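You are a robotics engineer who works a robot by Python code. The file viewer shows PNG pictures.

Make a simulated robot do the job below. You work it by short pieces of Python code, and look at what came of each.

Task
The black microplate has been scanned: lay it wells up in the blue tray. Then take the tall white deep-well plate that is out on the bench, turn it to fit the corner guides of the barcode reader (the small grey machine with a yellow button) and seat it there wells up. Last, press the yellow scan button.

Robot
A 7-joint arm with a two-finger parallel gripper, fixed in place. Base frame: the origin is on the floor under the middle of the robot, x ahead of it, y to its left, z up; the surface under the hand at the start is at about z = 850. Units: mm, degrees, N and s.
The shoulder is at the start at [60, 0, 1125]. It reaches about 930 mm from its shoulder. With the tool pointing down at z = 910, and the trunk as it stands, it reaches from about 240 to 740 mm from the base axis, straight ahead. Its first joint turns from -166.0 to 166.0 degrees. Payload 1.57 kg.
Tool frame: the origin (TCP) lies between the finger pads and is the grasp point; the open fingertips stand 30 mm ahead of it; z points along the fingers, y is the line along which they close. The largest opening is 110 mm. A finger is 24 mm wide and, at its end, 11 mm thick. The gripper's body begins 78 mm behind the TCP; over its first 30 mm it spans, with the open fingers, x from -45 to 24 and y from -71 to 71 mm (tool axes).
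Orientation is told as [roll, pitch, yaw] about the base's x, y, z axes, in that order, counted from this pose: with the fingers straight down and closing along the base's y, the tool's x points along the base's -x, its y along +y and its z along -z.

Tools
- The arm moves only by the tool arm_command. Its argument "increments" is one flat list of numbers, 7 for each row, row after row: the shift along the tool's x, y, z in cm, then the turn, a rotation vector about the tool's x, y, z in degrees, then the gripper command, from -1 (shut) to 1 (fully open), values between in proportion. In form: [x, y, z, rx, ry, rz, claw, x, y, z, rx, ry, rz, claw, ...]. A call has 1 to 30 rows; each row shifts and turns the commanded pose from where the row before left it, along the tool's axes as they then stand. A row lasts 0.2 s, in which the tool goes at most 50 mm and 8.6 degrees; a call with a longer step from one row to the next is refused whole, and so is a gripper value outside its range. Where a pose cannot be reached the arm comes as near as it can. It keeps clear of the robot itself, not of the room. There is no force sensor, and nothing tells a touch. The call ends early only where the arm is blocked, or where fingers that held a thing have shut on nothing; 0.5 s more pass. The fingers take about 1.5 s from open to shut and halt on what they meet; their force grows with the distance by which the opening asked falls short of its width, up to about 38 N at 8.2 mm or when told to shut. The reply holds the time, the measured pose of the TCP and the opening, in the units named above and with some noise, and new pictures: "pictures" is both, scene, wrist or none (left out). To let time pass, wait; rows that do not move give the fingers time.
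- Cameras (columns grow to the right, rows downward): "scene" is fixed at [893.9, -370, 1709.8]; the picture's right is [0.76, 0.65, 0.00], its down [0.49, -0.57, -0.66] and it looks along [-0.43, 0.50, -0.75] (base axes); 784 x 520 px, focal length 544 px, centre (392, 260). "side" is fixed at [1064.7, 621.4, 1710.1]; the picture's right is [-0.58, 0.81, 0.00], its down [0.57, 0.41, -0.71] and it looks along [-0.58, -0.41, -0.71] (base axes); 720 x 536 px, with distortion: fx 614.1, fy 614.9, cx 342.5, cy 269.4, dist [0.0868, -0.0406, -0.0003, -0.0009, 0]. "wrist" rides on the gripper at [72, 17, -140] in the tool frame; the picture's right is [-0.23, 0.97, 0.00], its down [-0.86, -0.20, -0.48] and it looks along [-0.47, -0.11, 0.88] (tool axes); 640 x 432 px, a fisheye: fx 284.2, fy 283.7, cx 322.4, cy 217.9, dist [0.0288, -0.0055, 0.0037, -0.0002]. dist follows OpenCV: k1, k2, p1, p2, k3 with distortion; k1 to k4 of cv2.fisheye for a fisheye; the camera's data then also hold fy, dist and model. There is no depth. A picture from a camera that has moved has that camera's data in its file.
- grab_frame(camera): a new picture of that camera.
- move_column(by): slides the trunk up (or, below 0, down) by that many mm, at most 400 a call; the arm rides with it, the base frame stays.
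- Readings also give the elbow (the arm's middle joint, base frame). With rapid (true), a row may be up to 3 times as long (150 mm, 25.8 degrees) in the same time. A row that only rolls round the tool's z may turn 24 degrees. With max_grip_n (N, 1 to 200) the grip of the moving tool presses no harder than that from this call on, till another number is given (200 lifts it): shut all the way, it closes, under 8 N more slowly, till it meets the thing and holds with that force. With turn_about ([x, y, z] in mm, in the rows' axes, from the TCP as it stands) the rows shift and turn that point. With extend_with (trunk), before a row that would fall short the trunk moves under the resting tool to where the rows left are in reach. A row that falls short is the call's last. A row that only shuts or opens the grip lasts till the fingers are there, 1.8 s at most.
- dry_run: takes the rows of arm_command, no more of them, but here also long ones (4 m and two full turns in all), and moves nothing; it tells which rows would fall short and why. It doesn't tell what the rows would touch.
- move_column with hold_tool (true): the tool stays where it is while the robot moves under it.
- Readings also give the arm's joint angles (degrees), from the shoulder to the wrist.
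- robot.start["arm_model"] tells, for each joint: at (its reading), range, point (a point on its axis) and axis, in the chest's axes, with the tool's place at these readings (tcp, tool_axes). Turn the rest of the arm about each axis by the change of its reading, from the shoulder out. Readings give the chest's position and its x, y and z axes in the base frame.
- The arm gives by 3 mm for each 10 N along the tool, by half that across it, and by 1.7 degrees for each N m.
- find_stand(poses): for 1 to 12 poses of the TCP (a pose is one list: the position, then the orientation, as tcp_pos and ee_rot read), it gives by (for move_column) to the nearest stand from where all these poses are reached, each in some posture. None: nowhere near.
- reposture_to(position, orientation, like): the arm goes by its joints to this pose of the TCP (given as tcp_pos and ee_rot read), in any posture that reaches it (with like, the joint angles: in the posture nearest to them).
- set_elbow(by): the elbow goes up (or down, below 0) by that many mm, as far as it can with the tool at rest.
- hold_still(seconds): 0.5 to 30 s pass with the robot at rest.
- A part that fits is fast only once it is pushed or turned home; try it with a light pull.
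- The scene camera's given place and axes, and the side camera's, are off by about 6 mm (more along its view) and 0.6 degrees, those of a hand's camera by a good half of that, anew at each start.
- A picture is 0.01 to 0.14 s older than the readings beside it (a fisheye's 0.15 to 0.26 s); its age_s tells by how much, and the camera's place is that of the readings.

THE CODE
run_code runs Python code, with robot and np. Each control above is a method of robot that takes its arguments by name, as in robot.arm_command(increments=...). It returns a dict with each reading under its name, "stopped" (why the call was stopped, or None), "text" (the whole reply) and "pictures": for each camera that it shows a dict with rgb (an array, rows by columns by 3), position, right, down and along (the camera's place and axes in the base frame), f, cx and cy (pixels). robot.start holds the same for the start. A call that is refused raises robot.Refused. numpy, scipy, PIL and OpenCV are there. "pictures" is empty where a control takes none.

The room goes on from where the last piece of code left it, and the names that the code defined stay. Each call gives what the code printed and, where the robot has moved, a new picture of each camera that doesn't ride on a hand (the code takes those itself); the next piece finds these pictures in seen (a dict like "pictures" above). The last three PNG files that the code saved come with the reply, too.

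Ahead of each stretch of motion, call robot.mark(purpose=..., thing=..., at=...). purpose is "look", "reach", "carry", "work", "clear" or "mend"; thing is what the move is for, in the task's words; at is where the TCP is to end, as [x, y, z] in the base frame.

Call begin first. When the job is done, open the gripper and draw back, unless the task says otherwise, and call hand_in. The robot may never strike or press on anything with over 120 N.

Request:
begin()

```text
The code runs in /workdir/runs/start0.
t: 0.0
tcp_pos: [373.4, 291.4, 1151.1]
ee_rot: [0.1, 0.0, 0.0]
finger_gap: 109.9
joint angles: [-47.8, -25.2, 67.1, 48.0, 27.9, 90.0, 19.9]
elbow: [104.5, 52.3, 1357.9]
trunk travel left (down, up): [-532.0, 58.0]
chest position: [0.5, 0.2, 1124.3]
chest axes: [[1.0, 0.0004, 0.0], [-0.0004, 1.0, -0.0001], [0.0, 0.0001, 1.0]]
at 0 s; pictures: scene, side
```

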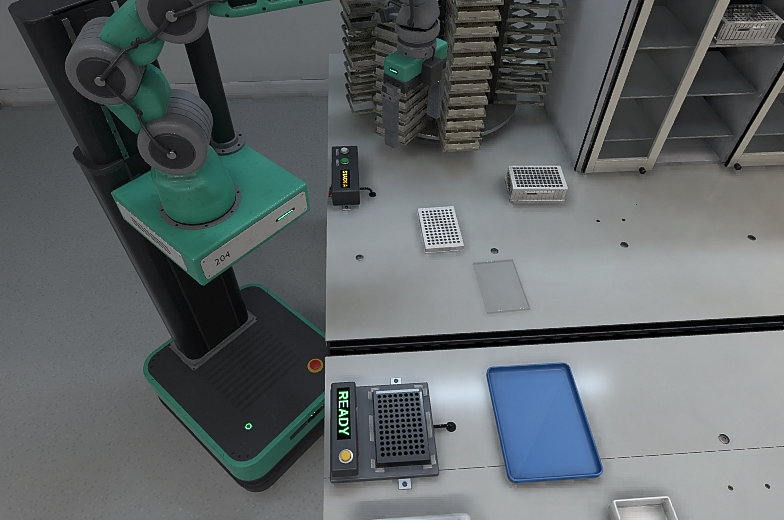

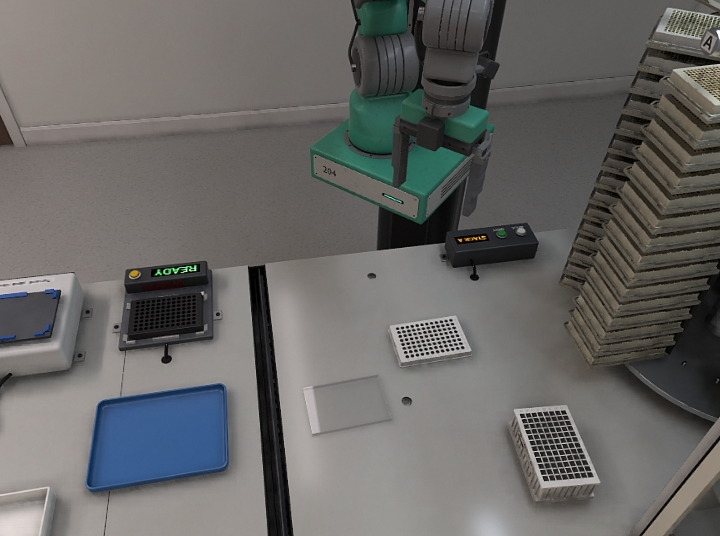

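```python
from PIL import Image
import cv2, json
print(robot.start.keys())
for k,v in robot.start.items():
    if k not in('pictures',): print(k, v)
pics={}
for c in ['scene','side','wrist']:
    r=robot.grab_frame(camera=c)
    p=r['pictures'][c]; pics[c]=p
    print(c,{k:v for k,v in p.items() if k!='rgb'})
    Image.fromarray(p['rgb']).resize((p['rgb'].shape[1]*2,p['rgb'].shape[0]*2),Image.LANCZOS).save(c+'.png')
```

```text
dict_keys(['stopped', 'text', 't', 'tcp_pos', 'ee_rot', 'finger_gap', 'joint angles', 'elbow', 'trunk travel left (down, up)', 'chest position', 'chest axes', 'pictures', 'arm_model'])
stopped None
text t: 0.0
tcp_pos: [373.4, 291.4, 1151.1]
ee_rot: [0.1, 0.0, 0.0]
finger_gap: 109.9
joint angles: [-47.8, -25.2, 67.1, 48.0, 27.9, 90.0, 19.9]
elbow: [104.5, 52.3, 1357.9]
trunk travel left (down, up): [-532.0, 58.0]
chest position: [0.5, 0.2, 1124.3]
chest axes: [[1.0, 0.0004, 0.0], [-0.0004, 1.0, -0.0001], [0.0, 0.0001, 1.0]]
t 0.0
tcp_pos [373.4, 291.4, 1151.1]
ee_rot [0.1, 0.0, 0.0]
finger_gap 109.9
joint angles [-47.8, -25.2, 67.1, 48.0, 27.9, 90.0, 19.9]
elbow [104.5, 52.3, 1357.9]
trunk travel left (down, up) [-532.0, 58.0]
chest position [0.5, 0.2, 1124.3]
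chest axes [[1.0, 0.0004, 0.0], [-0.0004, 1.0, -0.0001], [0.0, 0.0001, 1.0]]
arm_model {'at': [-47.81, -25.16, 67.14, 48.03, 27.92, 89.99, 19.87], 'range': [[-164.0, 164.0], [-84.0, 118.0], [-26.0, 95.0], [2.0, 147.0], [-84.0, 84.0], [-115.0, 115.0], [-172.0, 172.0]], 'point': [[60.0, -0.1, -164.0], [60.0, -0.1, 0.1], [15.3, -49.4, 141.6], [104.1, 48.5, 233.1], [300.9, 265.5, 270.2], [373.5, 291.8, 270.2], [373.5, 291.8, 200.2]], 'axis': [[0.0, 0.0001, -1.0], [-0.7409, 0.6716, 0.0001], [-0.7409, 0.6716, 0.0001], [-0.7409, 0.6716, 0.0001], [-0.0001, 0.0, -1.0], [-0.3402, 0.9403, 0.0], [0.0, 0.0, -1.0]], 'slides': [False, False, False, False, False, False, False], 'tcp': [373.5, 291.8, 27.2], 'tool_axes': [[-1.0, -0.0003, 0.0], [-0.0003, 1.0, 0.0], [0.0, 0.0, -1.0]]}
scene {'position': array([ 893.9, -370. , 1709.8]), 'right': array([0.7578, 0.6525, 0.    ]), 'down': array([ 0.4913, -0.5705, -0.6581]), 'along': array([-0.4294,  0.4987, -0.7529]), 'f': 544.2, 'cx': 392.0, 'cy': 260.0, 'age_s': 0.092}
side {'position': array([1064.7,  621.4, 1710.1]), 'right': array([-0.5831,  0.8124,  0.    ]), 'down': array([ 0.5734,  0.4116, -0.7084]), 'along': array([-0.5755, -0.4131, -0.7058]), 'f': 614.1, 'cx': 342.5, 'cy': 269.4, 'fy': 614.9, 'dist': array([ 0.0868, -0.0406, -0.0003, -0.0009,  0.    ]), 'model': 'radial', 'age_s': 0.111}
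wrist {'position': array([ 302.5,  308.2, 1292.2]), 'right': array([2.268e-01, 9.739e-01, 8.000e-04]), 'down': array([ 0.8551, -0.1995,  0.4786]), 'along': array([ 0.4664, -0.1078, -0.878 ]), 'f': 284.2, 'cx': 322.4, 'cy': 217.9, 'fy': 283.7, 'dist': array([ 0.0288, -0.0055,  0.0037, -0.0002]), 'model': 'fisheye', 'age_s': 0.188}
at 0 s; pictures: scene.png, side.png, wrist.png
```

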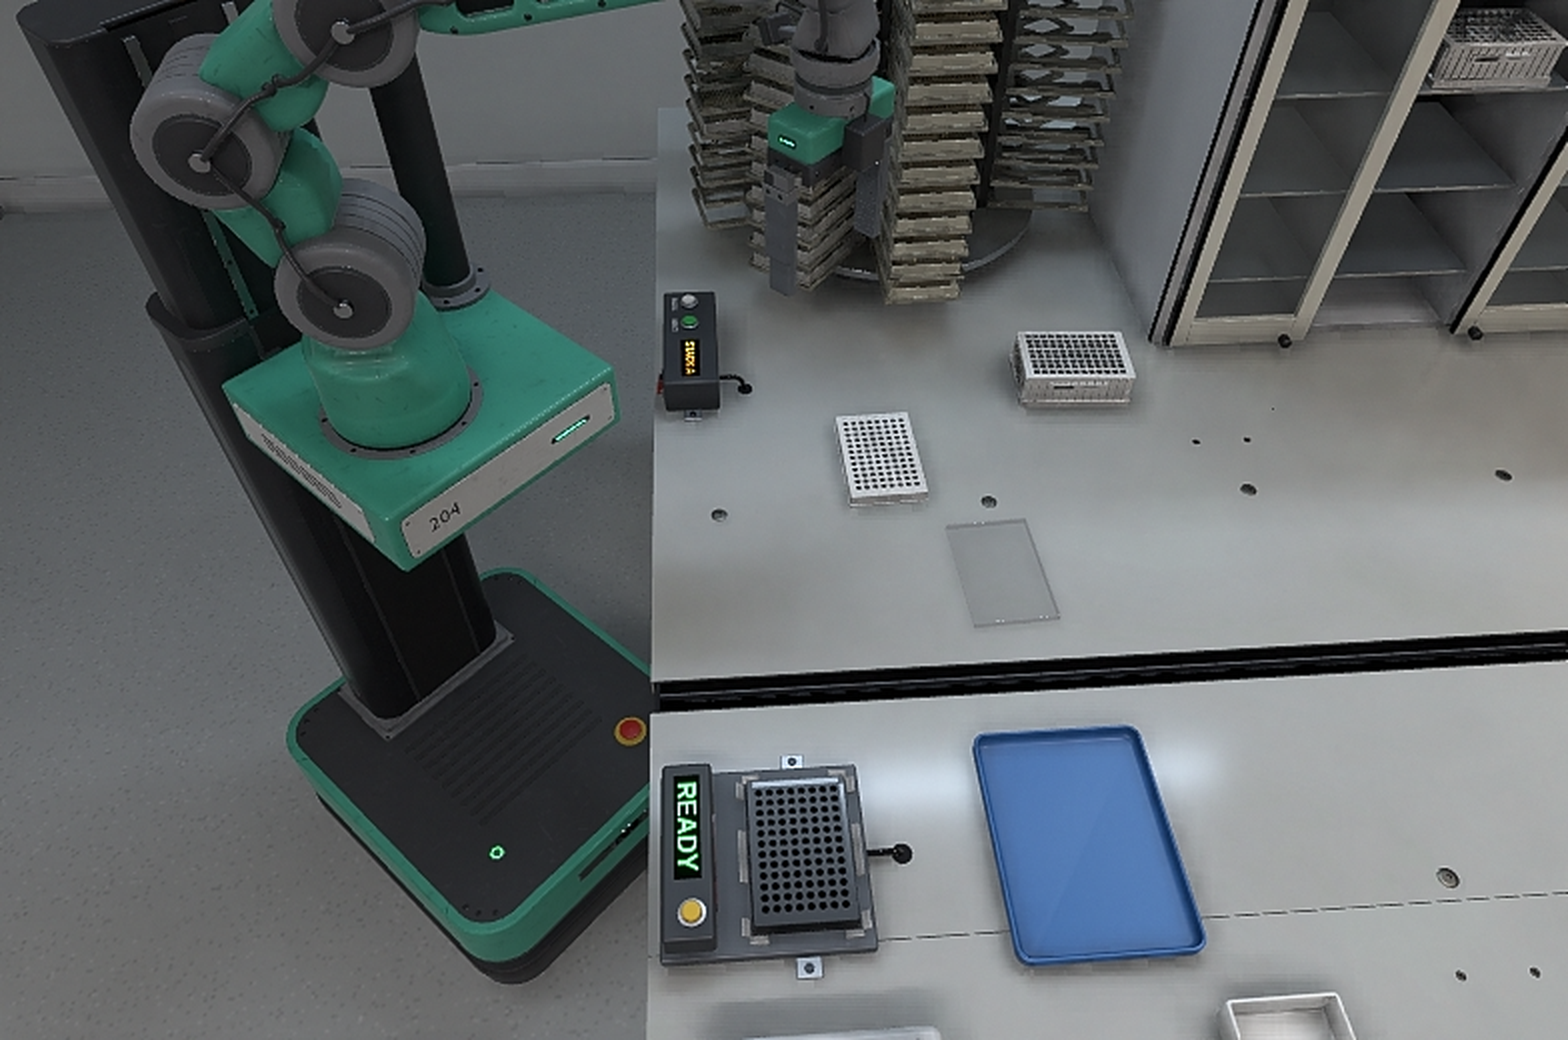

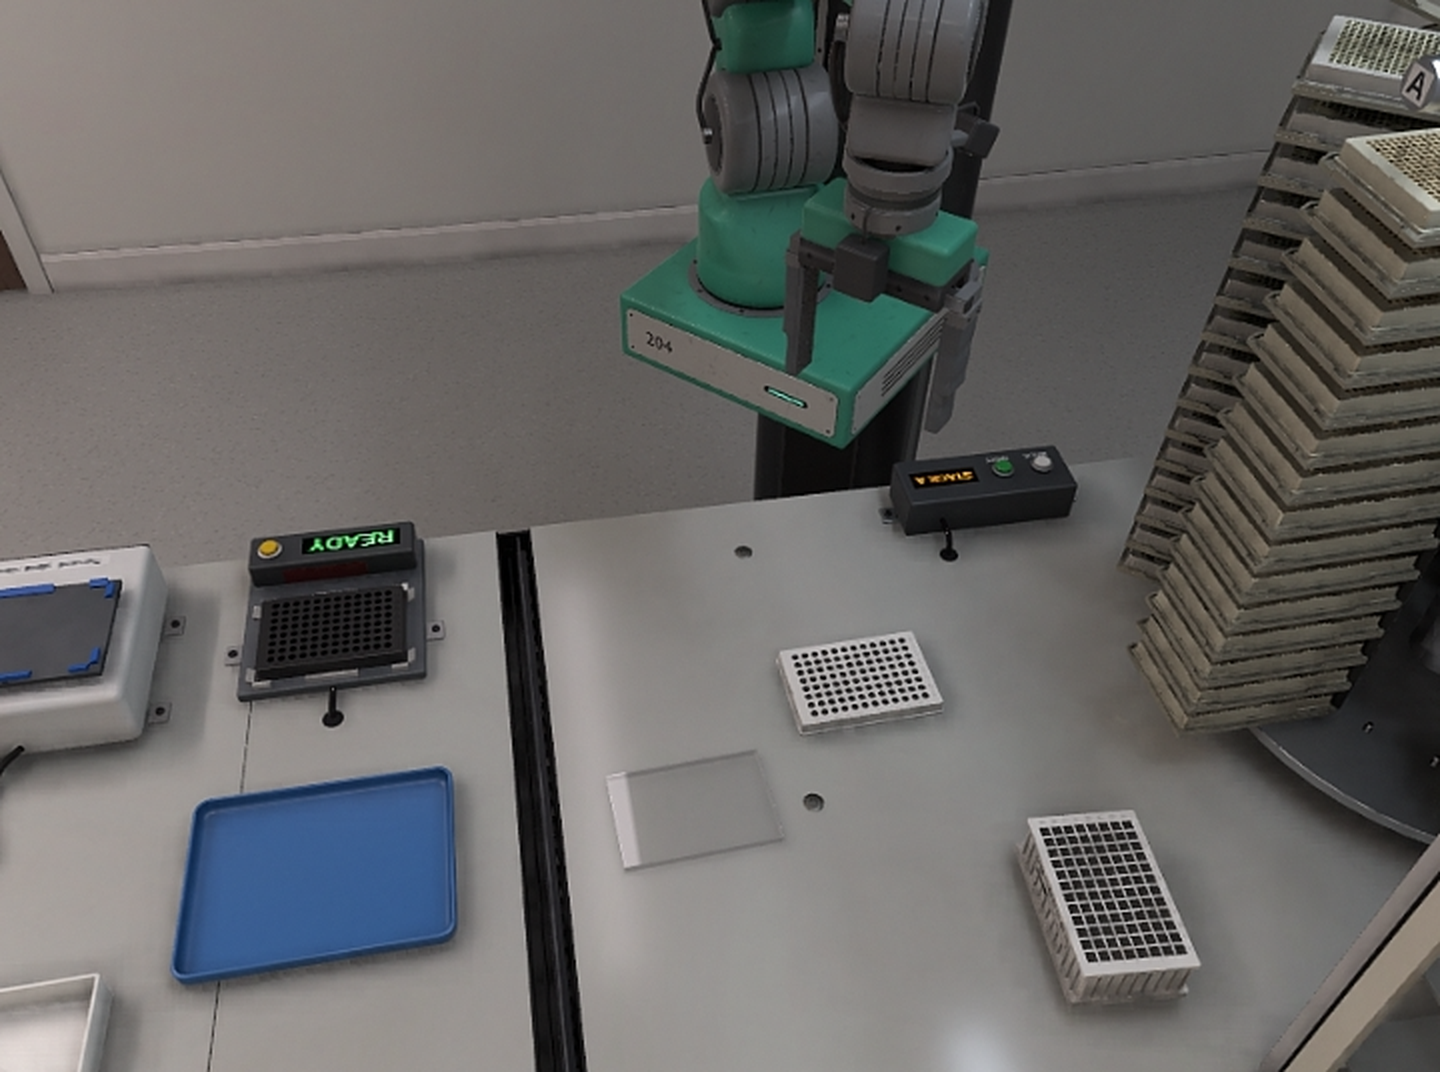

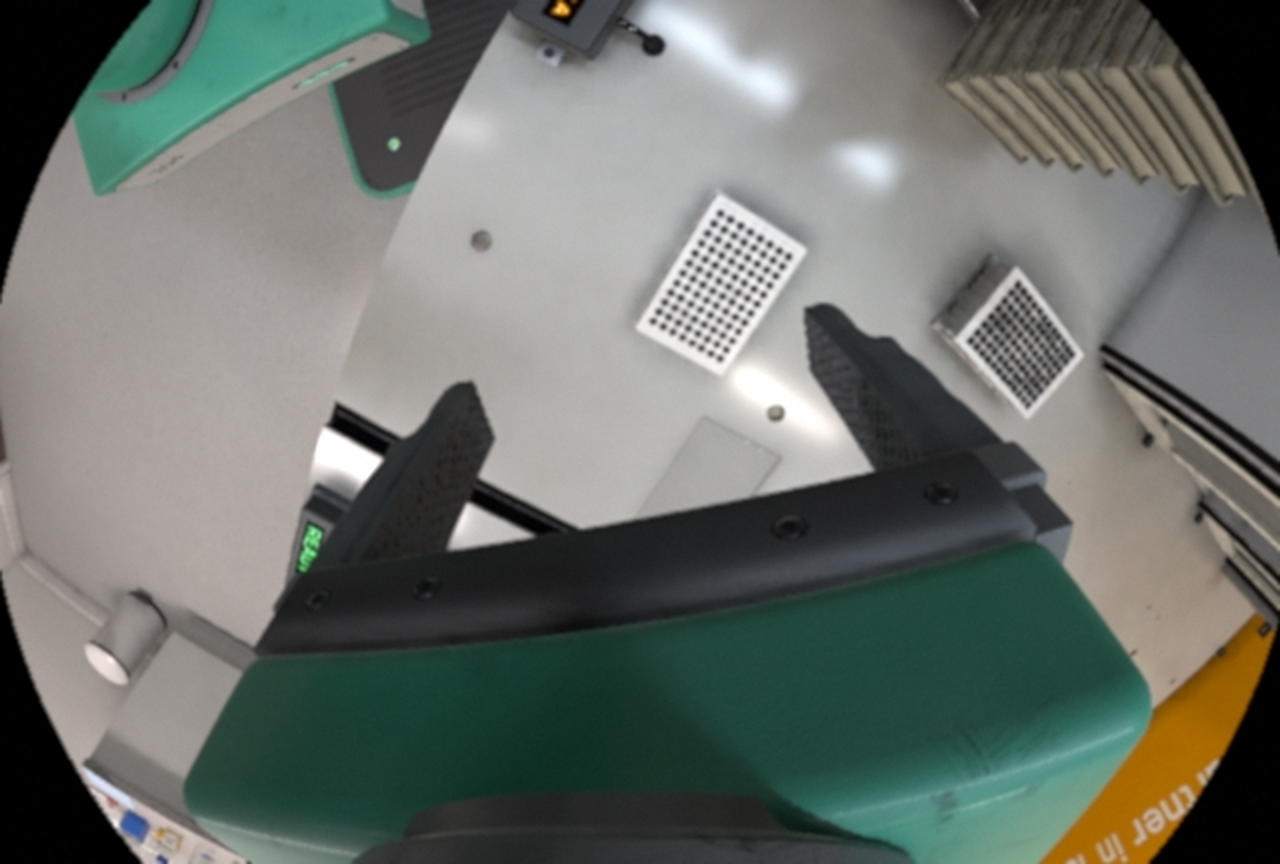

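```python
from scipy.spatial.transform import Rotation as Rot
from scipy.optimize import least_squares
def avg(c,n=8):
    ps=[robot.grab_frame(camera=c)['pictures'][c] for _ in range(n)]
    p=dict(ps[-1]); p['rgb']=np.mean([q['rgb'].astype(float) for q in ps],0).round().astype(np.uint8)
    for k in ['position','right','down','along']: p[k]=np.mean([q[k] for q in ps],0)
    return p
def camR(p):
    R=np.array([p['right'],p['down'],p['along']]); u,s,vt=np.linalg.svd(R); return u@vt
def Kof(p): return np.array([[p['f'],0,p['cx']],[0,p.get('fy',p['f']),p['cy']],[0,0,1.]])
def proj(p,P):
    P=np.atleast_2d(np.array(P,float)); C=(P-p['position'])@camR(p).T
    m=p.get('model')
    if m=='fisheye':
        r=np.hypot(C[:,0],C[:,1]); th=np.arctan2(r,C[:,2]); k=p['dist']
        td=th*(1+k[0]*th**2+k[1]*th**4+k[2]*th**6+k[3]*th**8)
        x=C[:,0]/np.maximum(r,1e-9)*td; y=C[:,1]/np.maximum(r,1e-9)*td
        return np.c_[p['f']*x+p['cx'],p['fy']*y+p['cy']]
    d=np.array(p['dist'],float) if m else np.zeros(5)
    return cv2.projectPoints(C,np.zeros(3),np.zeros(3),Kof(p),d)[0].reshape(-1,2)
def ray(p,uv):
    uv=np.array(uv,float).reshape(-1,1,2); m=p.get('model')
    if m=='fisheye': n=cv2.fisheye.undistortPoints(uv,Kof(p),np.array(p['dist'],float))
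    else: n=cv2.undistortPoints(uv,Kof(p),np.array(p['dist'],float) if m else np.zeros(5))
    n=n.reshape(-1,2); d=np.c_[n,np.ones(len(n))]@camR(p)
    return d/np.linalg.norm(d,axis=1)[:,None]
def onz(p,uv,z):
    d=ray(p,uv); t=(z-p['position'][2])/d[:,2]; return p['position']+d*t[:,None]
def tri(obs):
    A=np.zeros((3,3));b=np.zeros(3);L=[]
    for p,uv in obs:
        d=ray(p,uv)[0]; M=np.eye(3)-np.outer(d,d); A+=M; b+=M@p['position']; L.append((M,p['position']))
    X=np.linalg.solve(A,b); return X,[float(np.linalg.norm(M@(X-c))) for M,c in L]
def crop(p,x0,y0,x1,y1,s,name,gamma=1.0,pts=None,lines=None,grid=10):
    im=p['rgb'][y0:y1,x0:x1].astype(float)/255
    im=(im**gamma*255).astype(np.uint8)
    im=cv2.resize(im,None,fx=s,fy=s,interpolation=cv2.INTER_CUBIC)
    T=lambda q:(int(round((q[0]-x0+0.5)*s-0.5)),int(round((q[1]-y0+0.5)*s-0.5)))
    if grid:
        for x in range((x0//grid+1)*grid,x1,grid):
            u=T((x,0))[0]; cv2.line(im,(u,0),(u,8),(255,255,0),1); cv2.putText(im,str(x),(u-12,20),0,0.4,(255,255,0),1)
        for y in range((y0//grid+1)*grid,y1,grid):
            v=T((0,y))[1]; cv2.line(im,(0,v),(8,v),(255,255,0),1); cv2.putText(im,str(y),(10,v+4),0,0.4,(255,255,0),1)
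    if pts is not None:
        for q in pts: cv2.circle(im,T(q),2,(255,0,0),-1)
    if lines is not None:
        for l in lines:
            for a,b in zip(l[:-1],l[1:]): cv2.line(im,T(a),T(b),(255,0,0),1,cv2.LINE_AA)
    Image.fromarray(im).save(name)
S0=avg('scene'); D0=avg('side'); W0=avg('wrist')
crop(S0,320,365,470,500,8,'a.png',0.7)
crop(D0,105,250,235,370,9,'b.png',0.6)
crop(D0,495,390,615,515,8,'c.png',0.9)
```

```text
at 0 s; pictures: a.png, b.png, c.png
```

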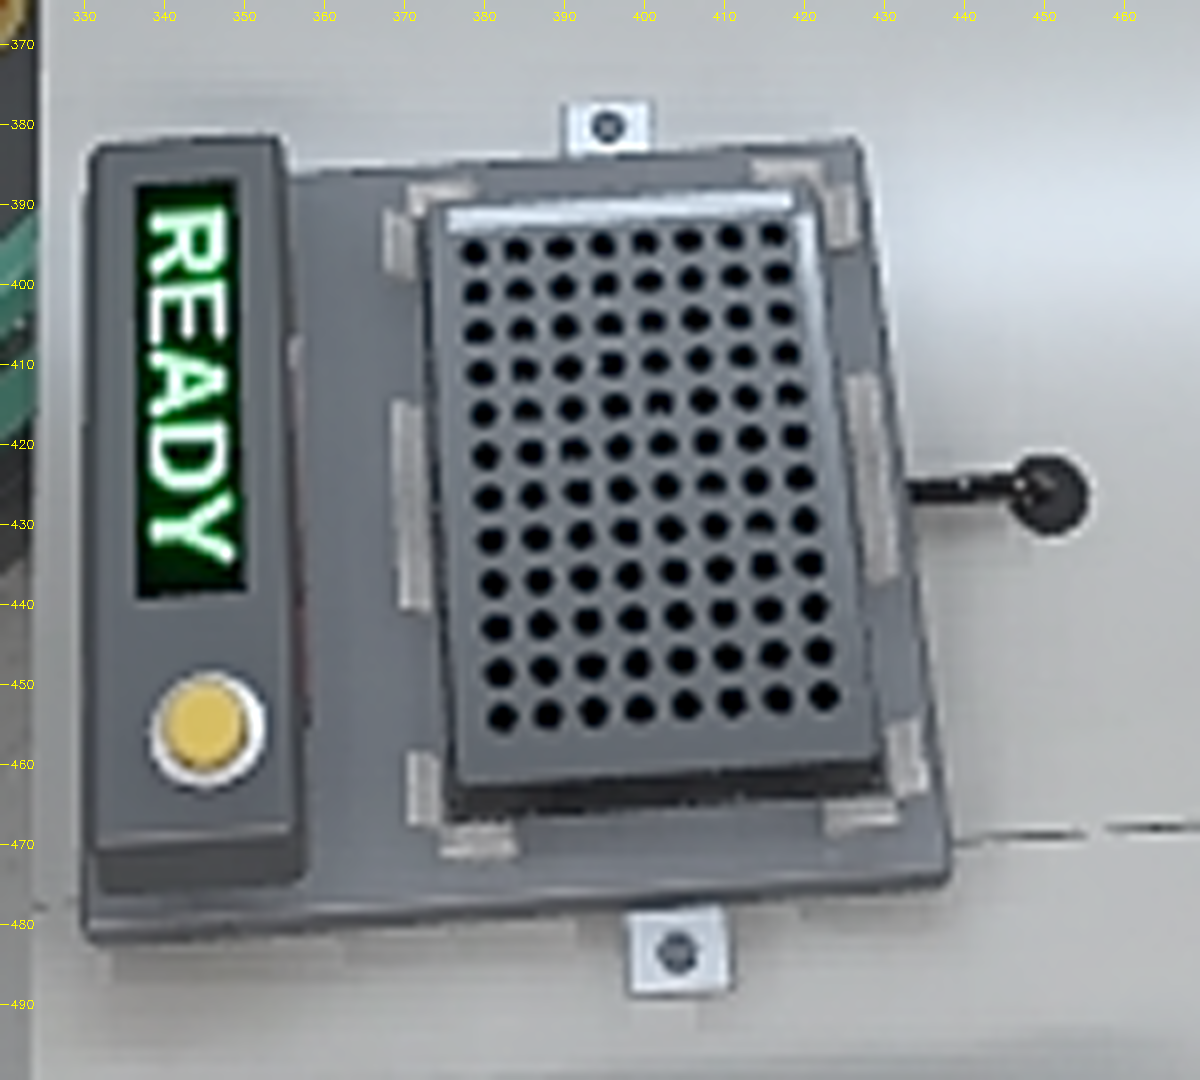

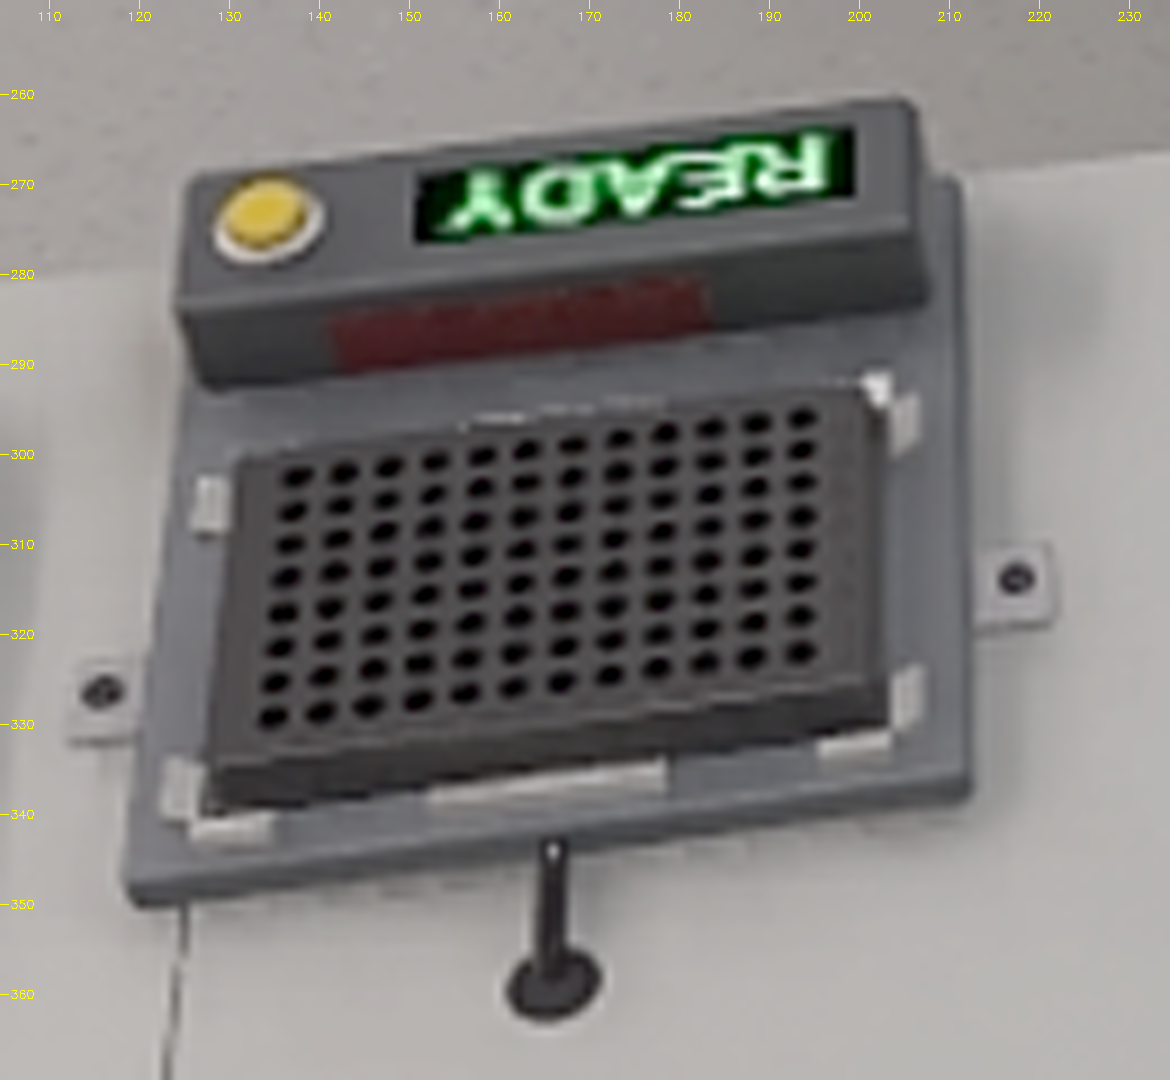

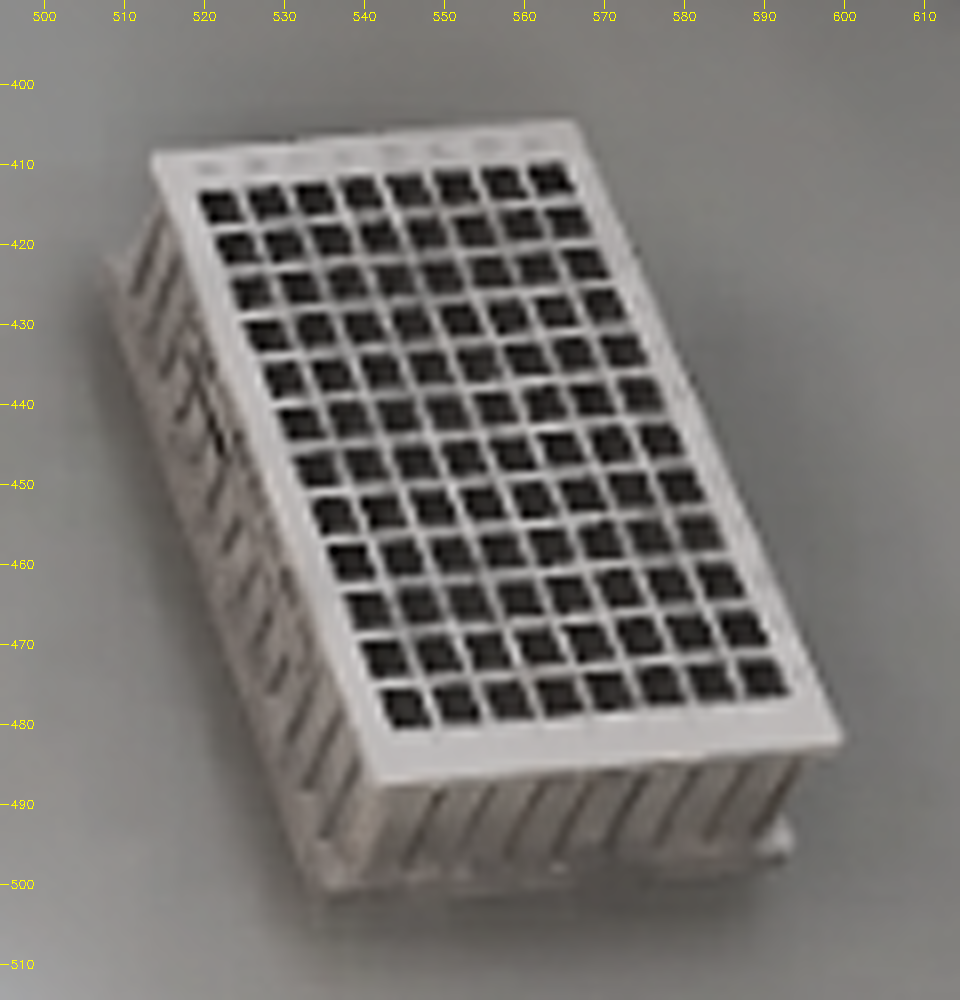

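```python
crop(S0,495,155,580,215,14,'a.png',1.0)
crop(W0,455,115,555,220,10,'b.png',1.0)
crop(S0,405,195,480,265,14,'c.png',1.0)
```

```text
at 0 s; pictures: a.png, b.png, c.png
```

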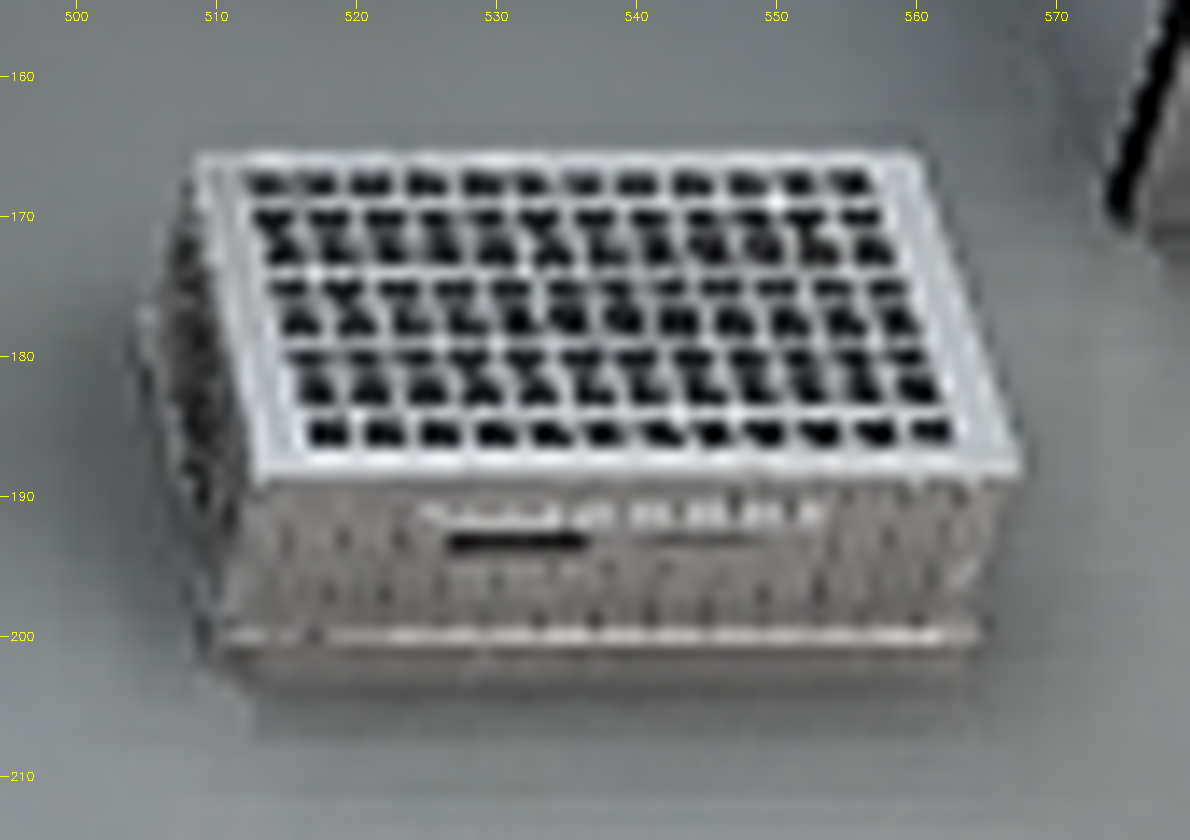

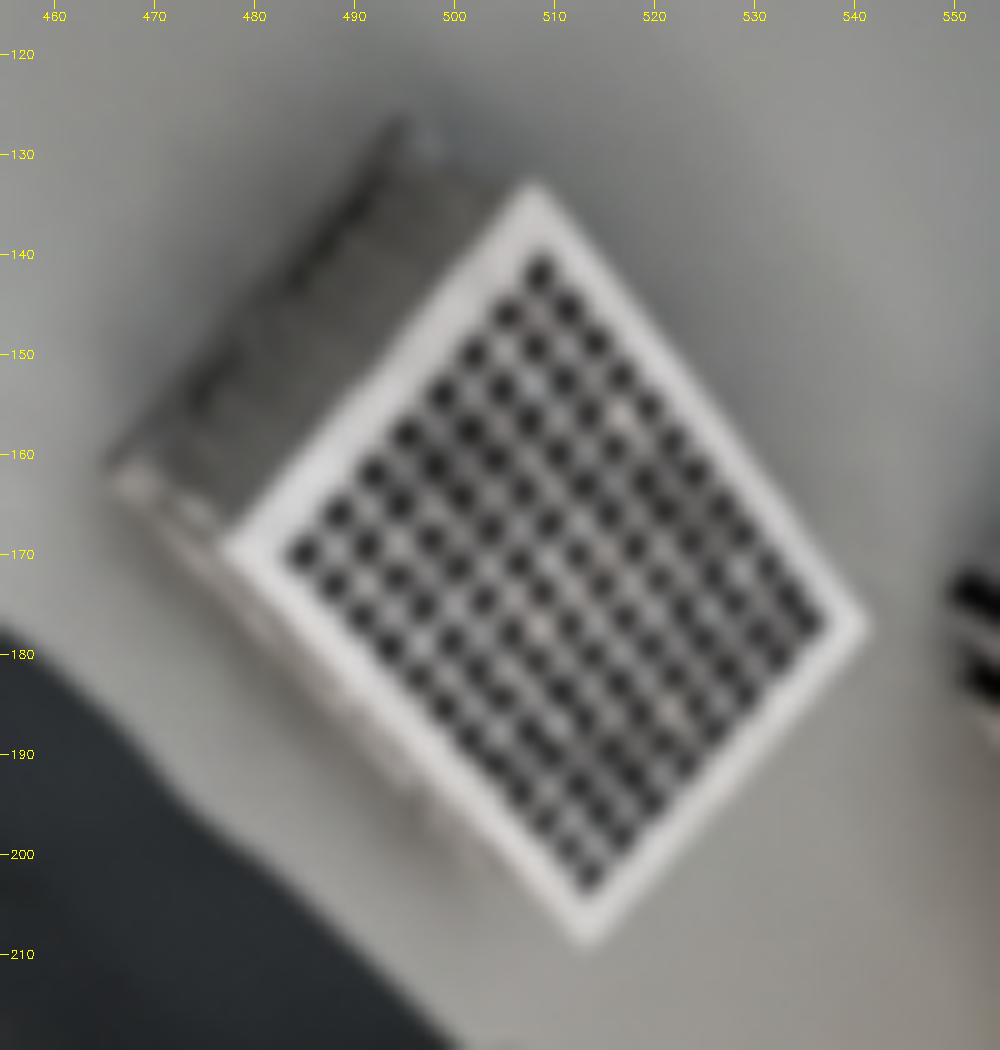

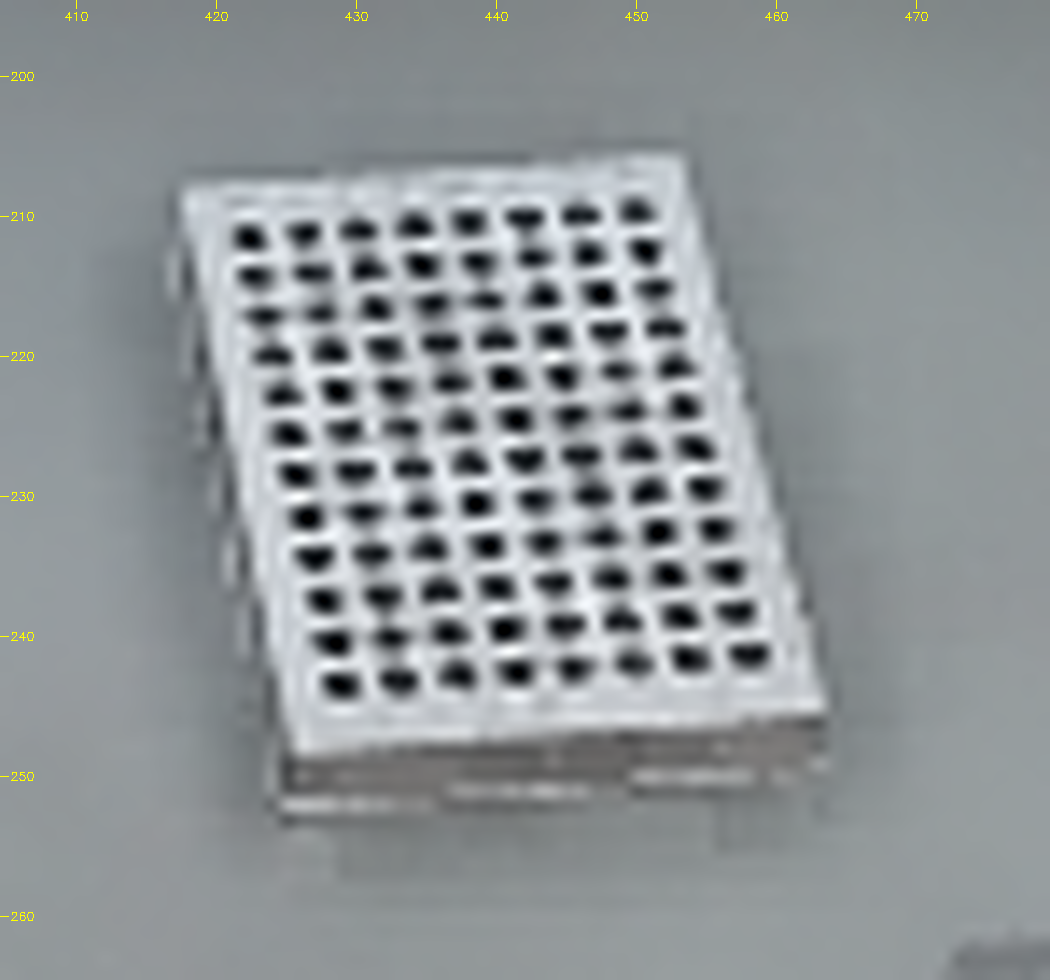

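```python
def uncrop(x0,y0,s,pts): return np.array([[(u+0.5)/s-0.5+x0,(v+0.5)/s-0.5+y0] for u,v in pts])
# corner wells, order: (col1,rowA),(col12,rowA),(col12,rowH),(col1,rowH)
cw={}
cw['S','black']=uncrop(320,365,8,[(773,234),(824,695),(502,717),(474,251)])
cw['D','black']=uncrop(105,250,9,[(800,652),(273,717),(297,476),(801,418)])
cw['S','deep']=uncrop(495,155,14,[(266,184),(850,184),(931,433),(328,433)])
cw['D','deep']=uncrop(495,390,8,[(550,180),(763,679),(406,709),(220,206)])
cw['W','deep']=uncrop(455,115,10,[(541,272),(815,622),(588,878),(302,555)])
cw['S','white']=uncrop(405,195,14,[(636,211),(749,655),(341,685),(249,237)])
crop(D0,380,305,480,375,11,'a.png',1.0)
crop(W0,310,88,410,195,10,'b.png',1.0)
cams={'S':S0,'D':D0,'W':W0}
for o in ['black','deep']:
    P=[tri([(cams[c],cw[c,o][i]) for c in 'SDW' if (c,o) in cw]) for i in range(4)]
    for X,e in P: print(o,X.round(1),np.round(e,1))
    X=np.array([q[0] for q in P]); print(np.linalg.norm(X-np.roll(X,1,0),axis=1), X.mean(0))
print('button',tri([(S0,uncrop(320,365,8,[(205,722)])[0]),(D0,uncrop(105,250,9,[(266,209)])[0])]))
```

```text
black [639.4 -11.9 864.8] [0.6 0.6]
black [710.  -82.8 865.2] [0.3 0.3]
black [ 664.9 -127.6  865.7] [0.3 0.3]
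black [594.5 -56.7 865.7] [0.2 0.2]
[ 63.3442588  100.0442782   63.57419536  99.93835323] [652.19712526 -69.7708765  865.34069026]
deep [448.1 591.  882.6] [3.5 3.6 1.6]
deep [522.8 657.7 882.4] [4.5 3.8 2.4]
deep [565.5 608.9 882.5] [4.  4.5 2.5]
deep [490.7 542.6 883. ] [3.3 3.8 1.8]
[ 64.44127822 100.14946017  64.76913461  99.97094578] [506.7628565  600.05393722 882.6417342 ]
button (array([ 628.33919115, -171.54747856,  886.99727847]), [0.25437922175640354, 0.2543792217565702])
at 0 s; pictures: a.png, b.png
```

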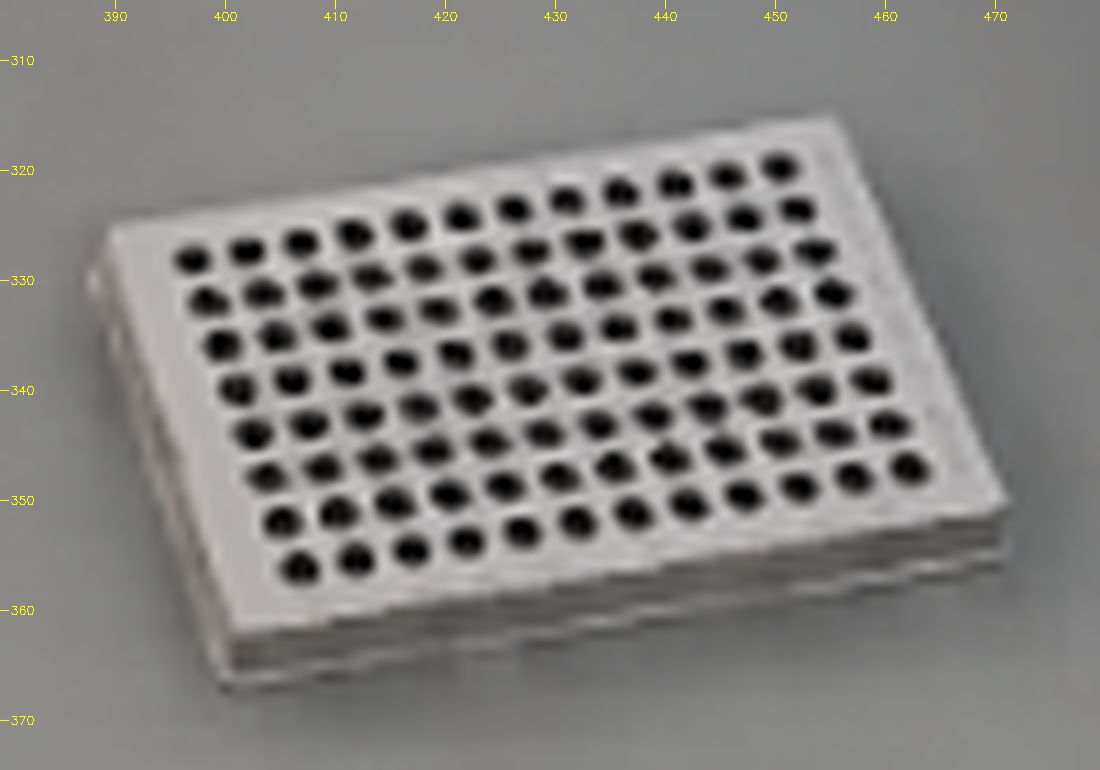

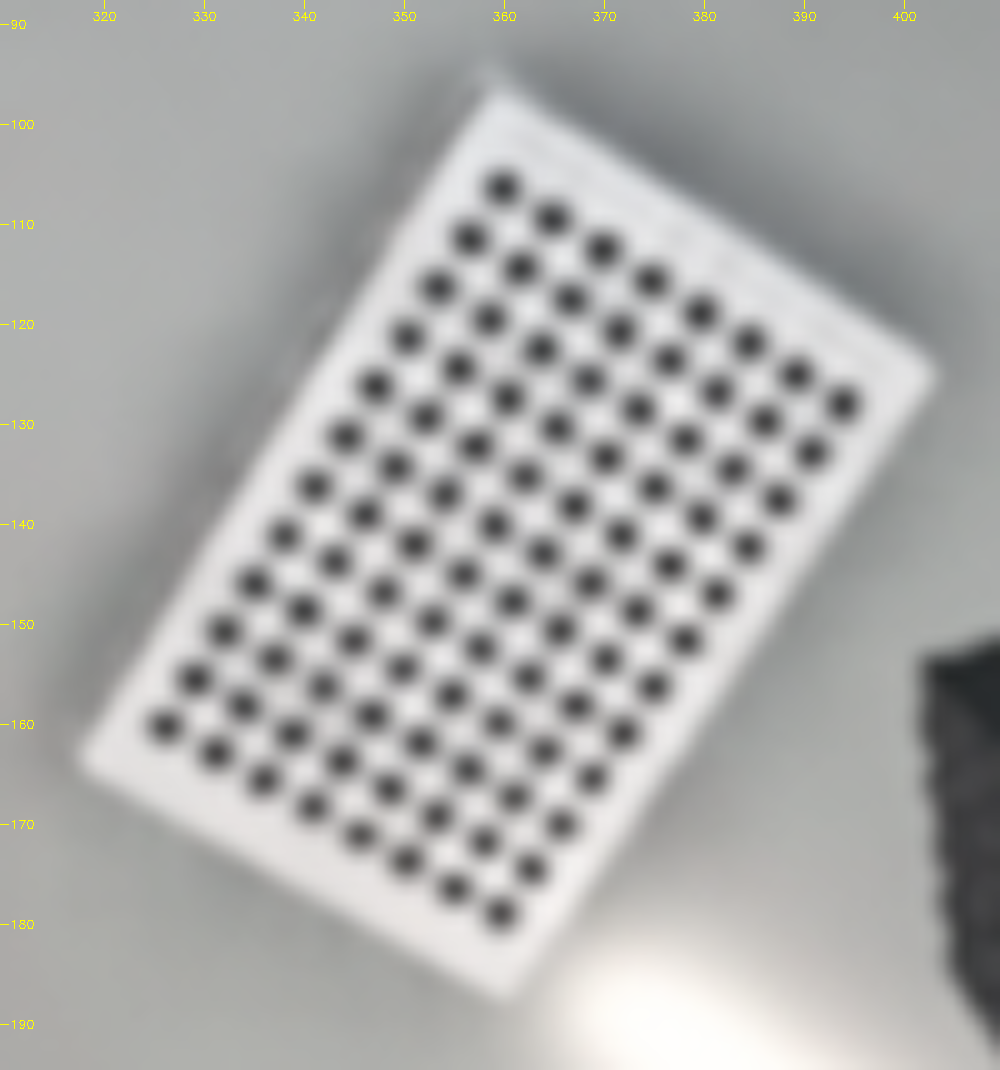

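```python
from scipy.ndimage import map_coordinates, gaussian_filter
cw['D','white']=uncrop(380,305,11,[(908,468),(300,568),(192,260),(779,167)])
cw['W','white']=uncrop(310,88,10,[(843,404),(499,913),(165,726),(502,188)])
G=np.array([[ (i-5.5)*9, (3.5-j)*9] for j in range(8) for i in range(12)])
GC=np.array([[-49.5,31.5],[49.5,31.5],[49.5,-31.5],[-49.5,-31.5]])
def wells(p,corners,z,it=4,mask=None):
    # returns image positions of the 96 wells, refined on the plane z
    Q=onz(p,corners,z)[:,:2]; H=cv2.findHomography(GC,Q)[0]
    g=p['rgb'].astype(float).mean(2)
    o=np.linspace(-4.5,4.5,19)[:-1]+0.25; ox,oy=np.meshgrid(o,o); O=np.c_[ox.ravel(),oy.ravel()]
    toim=lambda L,H:proj(p,np.c_[cv2.perspectiveTransform(L.reshape(-1,1,2),H).reshape(-1,2),np.full(len(L),z)])
    if mask is None: mask=np.ones(96,bool)
    for k in range(it):
        C=[]
        for c in G:
            uv=toim(c+O,H); v=map_coordinates(g,[uv[:,1],uv[:,0]],order=1,mode='nearest')
            w=np.clip((v.min()+0.55*(np.percentile(v,85)-v.min()))-v,0,None)+1e-9
            C.append(c+(w[:,None]*O).sum(0)/w.sum())
        C=np.array(C); uv=toim(C,H); Q=onz(p,uv,z)[:,:2]
        H=cv2.findHomography(G[mask],Q[mask])[0]
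    res=np.linalg.norm(toim(G,H)-uv,axis=1)
    return uv,res
WL={}
for (c,o),v in cw.items():
    uv,res=wells(cams[c],v,{'black':870,'deep':890,'white':862}[o]); WL[c,o]=uv; print(c,o,res.mean().round(2),res.max().round(2),(uv[[0,11,95,84]]-v).round(1).tolist())
def dark(p,uv,r=5):
    g=p['rgb'].astype(float).mean(2); u=np.array(uv,float)
    for _ in range(4):
        o=np.linspace(-r,r,41); ox,oy=np.meshgrid(o,o); m=np.hypot(ox,oy)<=r
        v=map_coordinates(g,[u[1]+oy,u[0]+ox],order=1); bg=np.median(v[(np.hypot(ox,oy)>r-1)&m])
        w=((v<bg-0.3*(bg-v[m].min()))&m)*1.0; u=u+[(w*ox).sum()/w.sum(),(w*oy).sum()/w.sum()]
    return u
PT={'h1':{'S':dark(S0,(359.5,257),7),'D':dark(D0,(371.5,275.5),7),'W':dark(W0,(240.5,120),8)},
    'h2':{'S':dark(S0,(494,250.5),7),'D':dark(D0,(406.5,401),8),'W':dark(W0,(388,206),7)},
    't1':{'S':uncrop(320,365,8,[(608,126)])[0],'D':uncrop(105,250,9,[(1016,579)])[0]},
    't2':{'S':uncrop(320,365,8,[(677,952)])[0],'D':uncrop(105,250,9,[(102,692)])[0]},
    'btn':{'S':uncrop(320,365,8,[(205,722)])[0],'D':uncrop(105,250,9,[(266,209)])[0]}}
for k,v in PT.items(): print(k,v,tri([(cams[c],u) for c,u in v.items()]))
R0=np.diag([-1.,1,-1])
def Rtool(e): return Rot.from_euler('xyz',e,degrees=True).as_matrix()@R0
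def fingers(pos,e,gap):
    R=Rtool(e); L=[]
    for s in (-1,1):
        a=s*gap/2;b=s*(gap/2+11)
        L.append(np.array([[-12,a,30],[12,a,30],[12,b,30],[-12,b,30],[-12,a,30],[-12,a,-70],[12,a,-70],[12,a,30]])@R.T+pos)
    return L
F=fingers(np.array([373.5,291.6,1151.2]),[0,0,0],110)
crop(S0,365,30,465,160,8,'a.png',0.7,lines=[proj(S0,f) for f in F])
crop(D0,380,90,510,230,8,'b.png',0.7,lines=[proj(D0,f) for f in F])
crop(W0,150,120,530,300,4,'c.png',0.7,lines=[proj(W0,f) for f in F],grid=20)
```

```text
S black 0.05 0.1 [[0.0, -0.0], [-0.0, 0.1], [0.0, 0.1], [0.0, 0.2]]
D black 0.08 0.2 [[0.0, 0.0], [-0.0, 0.1], [0.0, 0.1], [0.1, 0.0]]
S deep 0.19 0.4 [[0.1, 0.2], [0.1, -0.0], [0.0, -0.2], [0.0, -0.0]]
D deep 0.12 0.35 [[-0.1, -0.1], [-0.3, -0.2], [-0.2, -0.2], [-0.1, 0.1]]
W deep 0.33 0.8 [[-0.1, 0.8], [-1.4, -0.1], [0.0, -0.7], [0.5, -0.1]]
S white 0.06 0.14 [[0.0, 0.0], [0.0, -0.0], [-0.0, -0.0], [0.0, 0.1]]
D white 0.1 0.24 [[0.1, 0.0], [0.0, -0.0], [0.1, 0.1], [0.1, 0.1]]
W white 0.08 0.19 [[-0.1, 0.0], [0.1, -0.0], [0.1, 0.0], [0.1, 0.1]]
h1 {'S': array([358.93947567, 256.79292905]), 'D': array([371.27518063, 275.40142795]), 'W': array([240.00913179, 119.95719064])} (array([337.24909955, 166.83201645, 840.61048334]), [1.3426357756041278, 2.2682577674803444, 2.227941339196656])
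h2 {'S': array([494.0220292 , 250.38328449]), 'D': array([406.38262003, 400.38218951]), 'W': array([387.30589072, 206.86107202])} (array([545.0354224 , 373.21285768, 839.96870977]), [2.217107518133811, 3.9380863016292076, 2.391017697850314])
t1 {'S': array([395.5625, 380.3125]), 'D': array([217.44444444, 313.88888889])} (array([588.77693243,  -6.35306792, 843.21228421]), [0.4529039226621611, 0.45290392266194424])
t2 {'S': array([404.1875, 483.5625]), 'D': array([115.88888889, 326.44444444])} (array([ 715.57940846, -133.7760568 ,  843.20833472]), [0.0454088897803892, 0.045408889780377215])
btn {'S': array([345.1875, 454.8125]), 'D': array([134.11111111, 272.77777778])} (array([ 628.33919115, -171.54747856,  886.99727847]), [0.25437922175640354, 0.2543792217565702])
at 0 s; pictures: a.png, b.png, c.png
```

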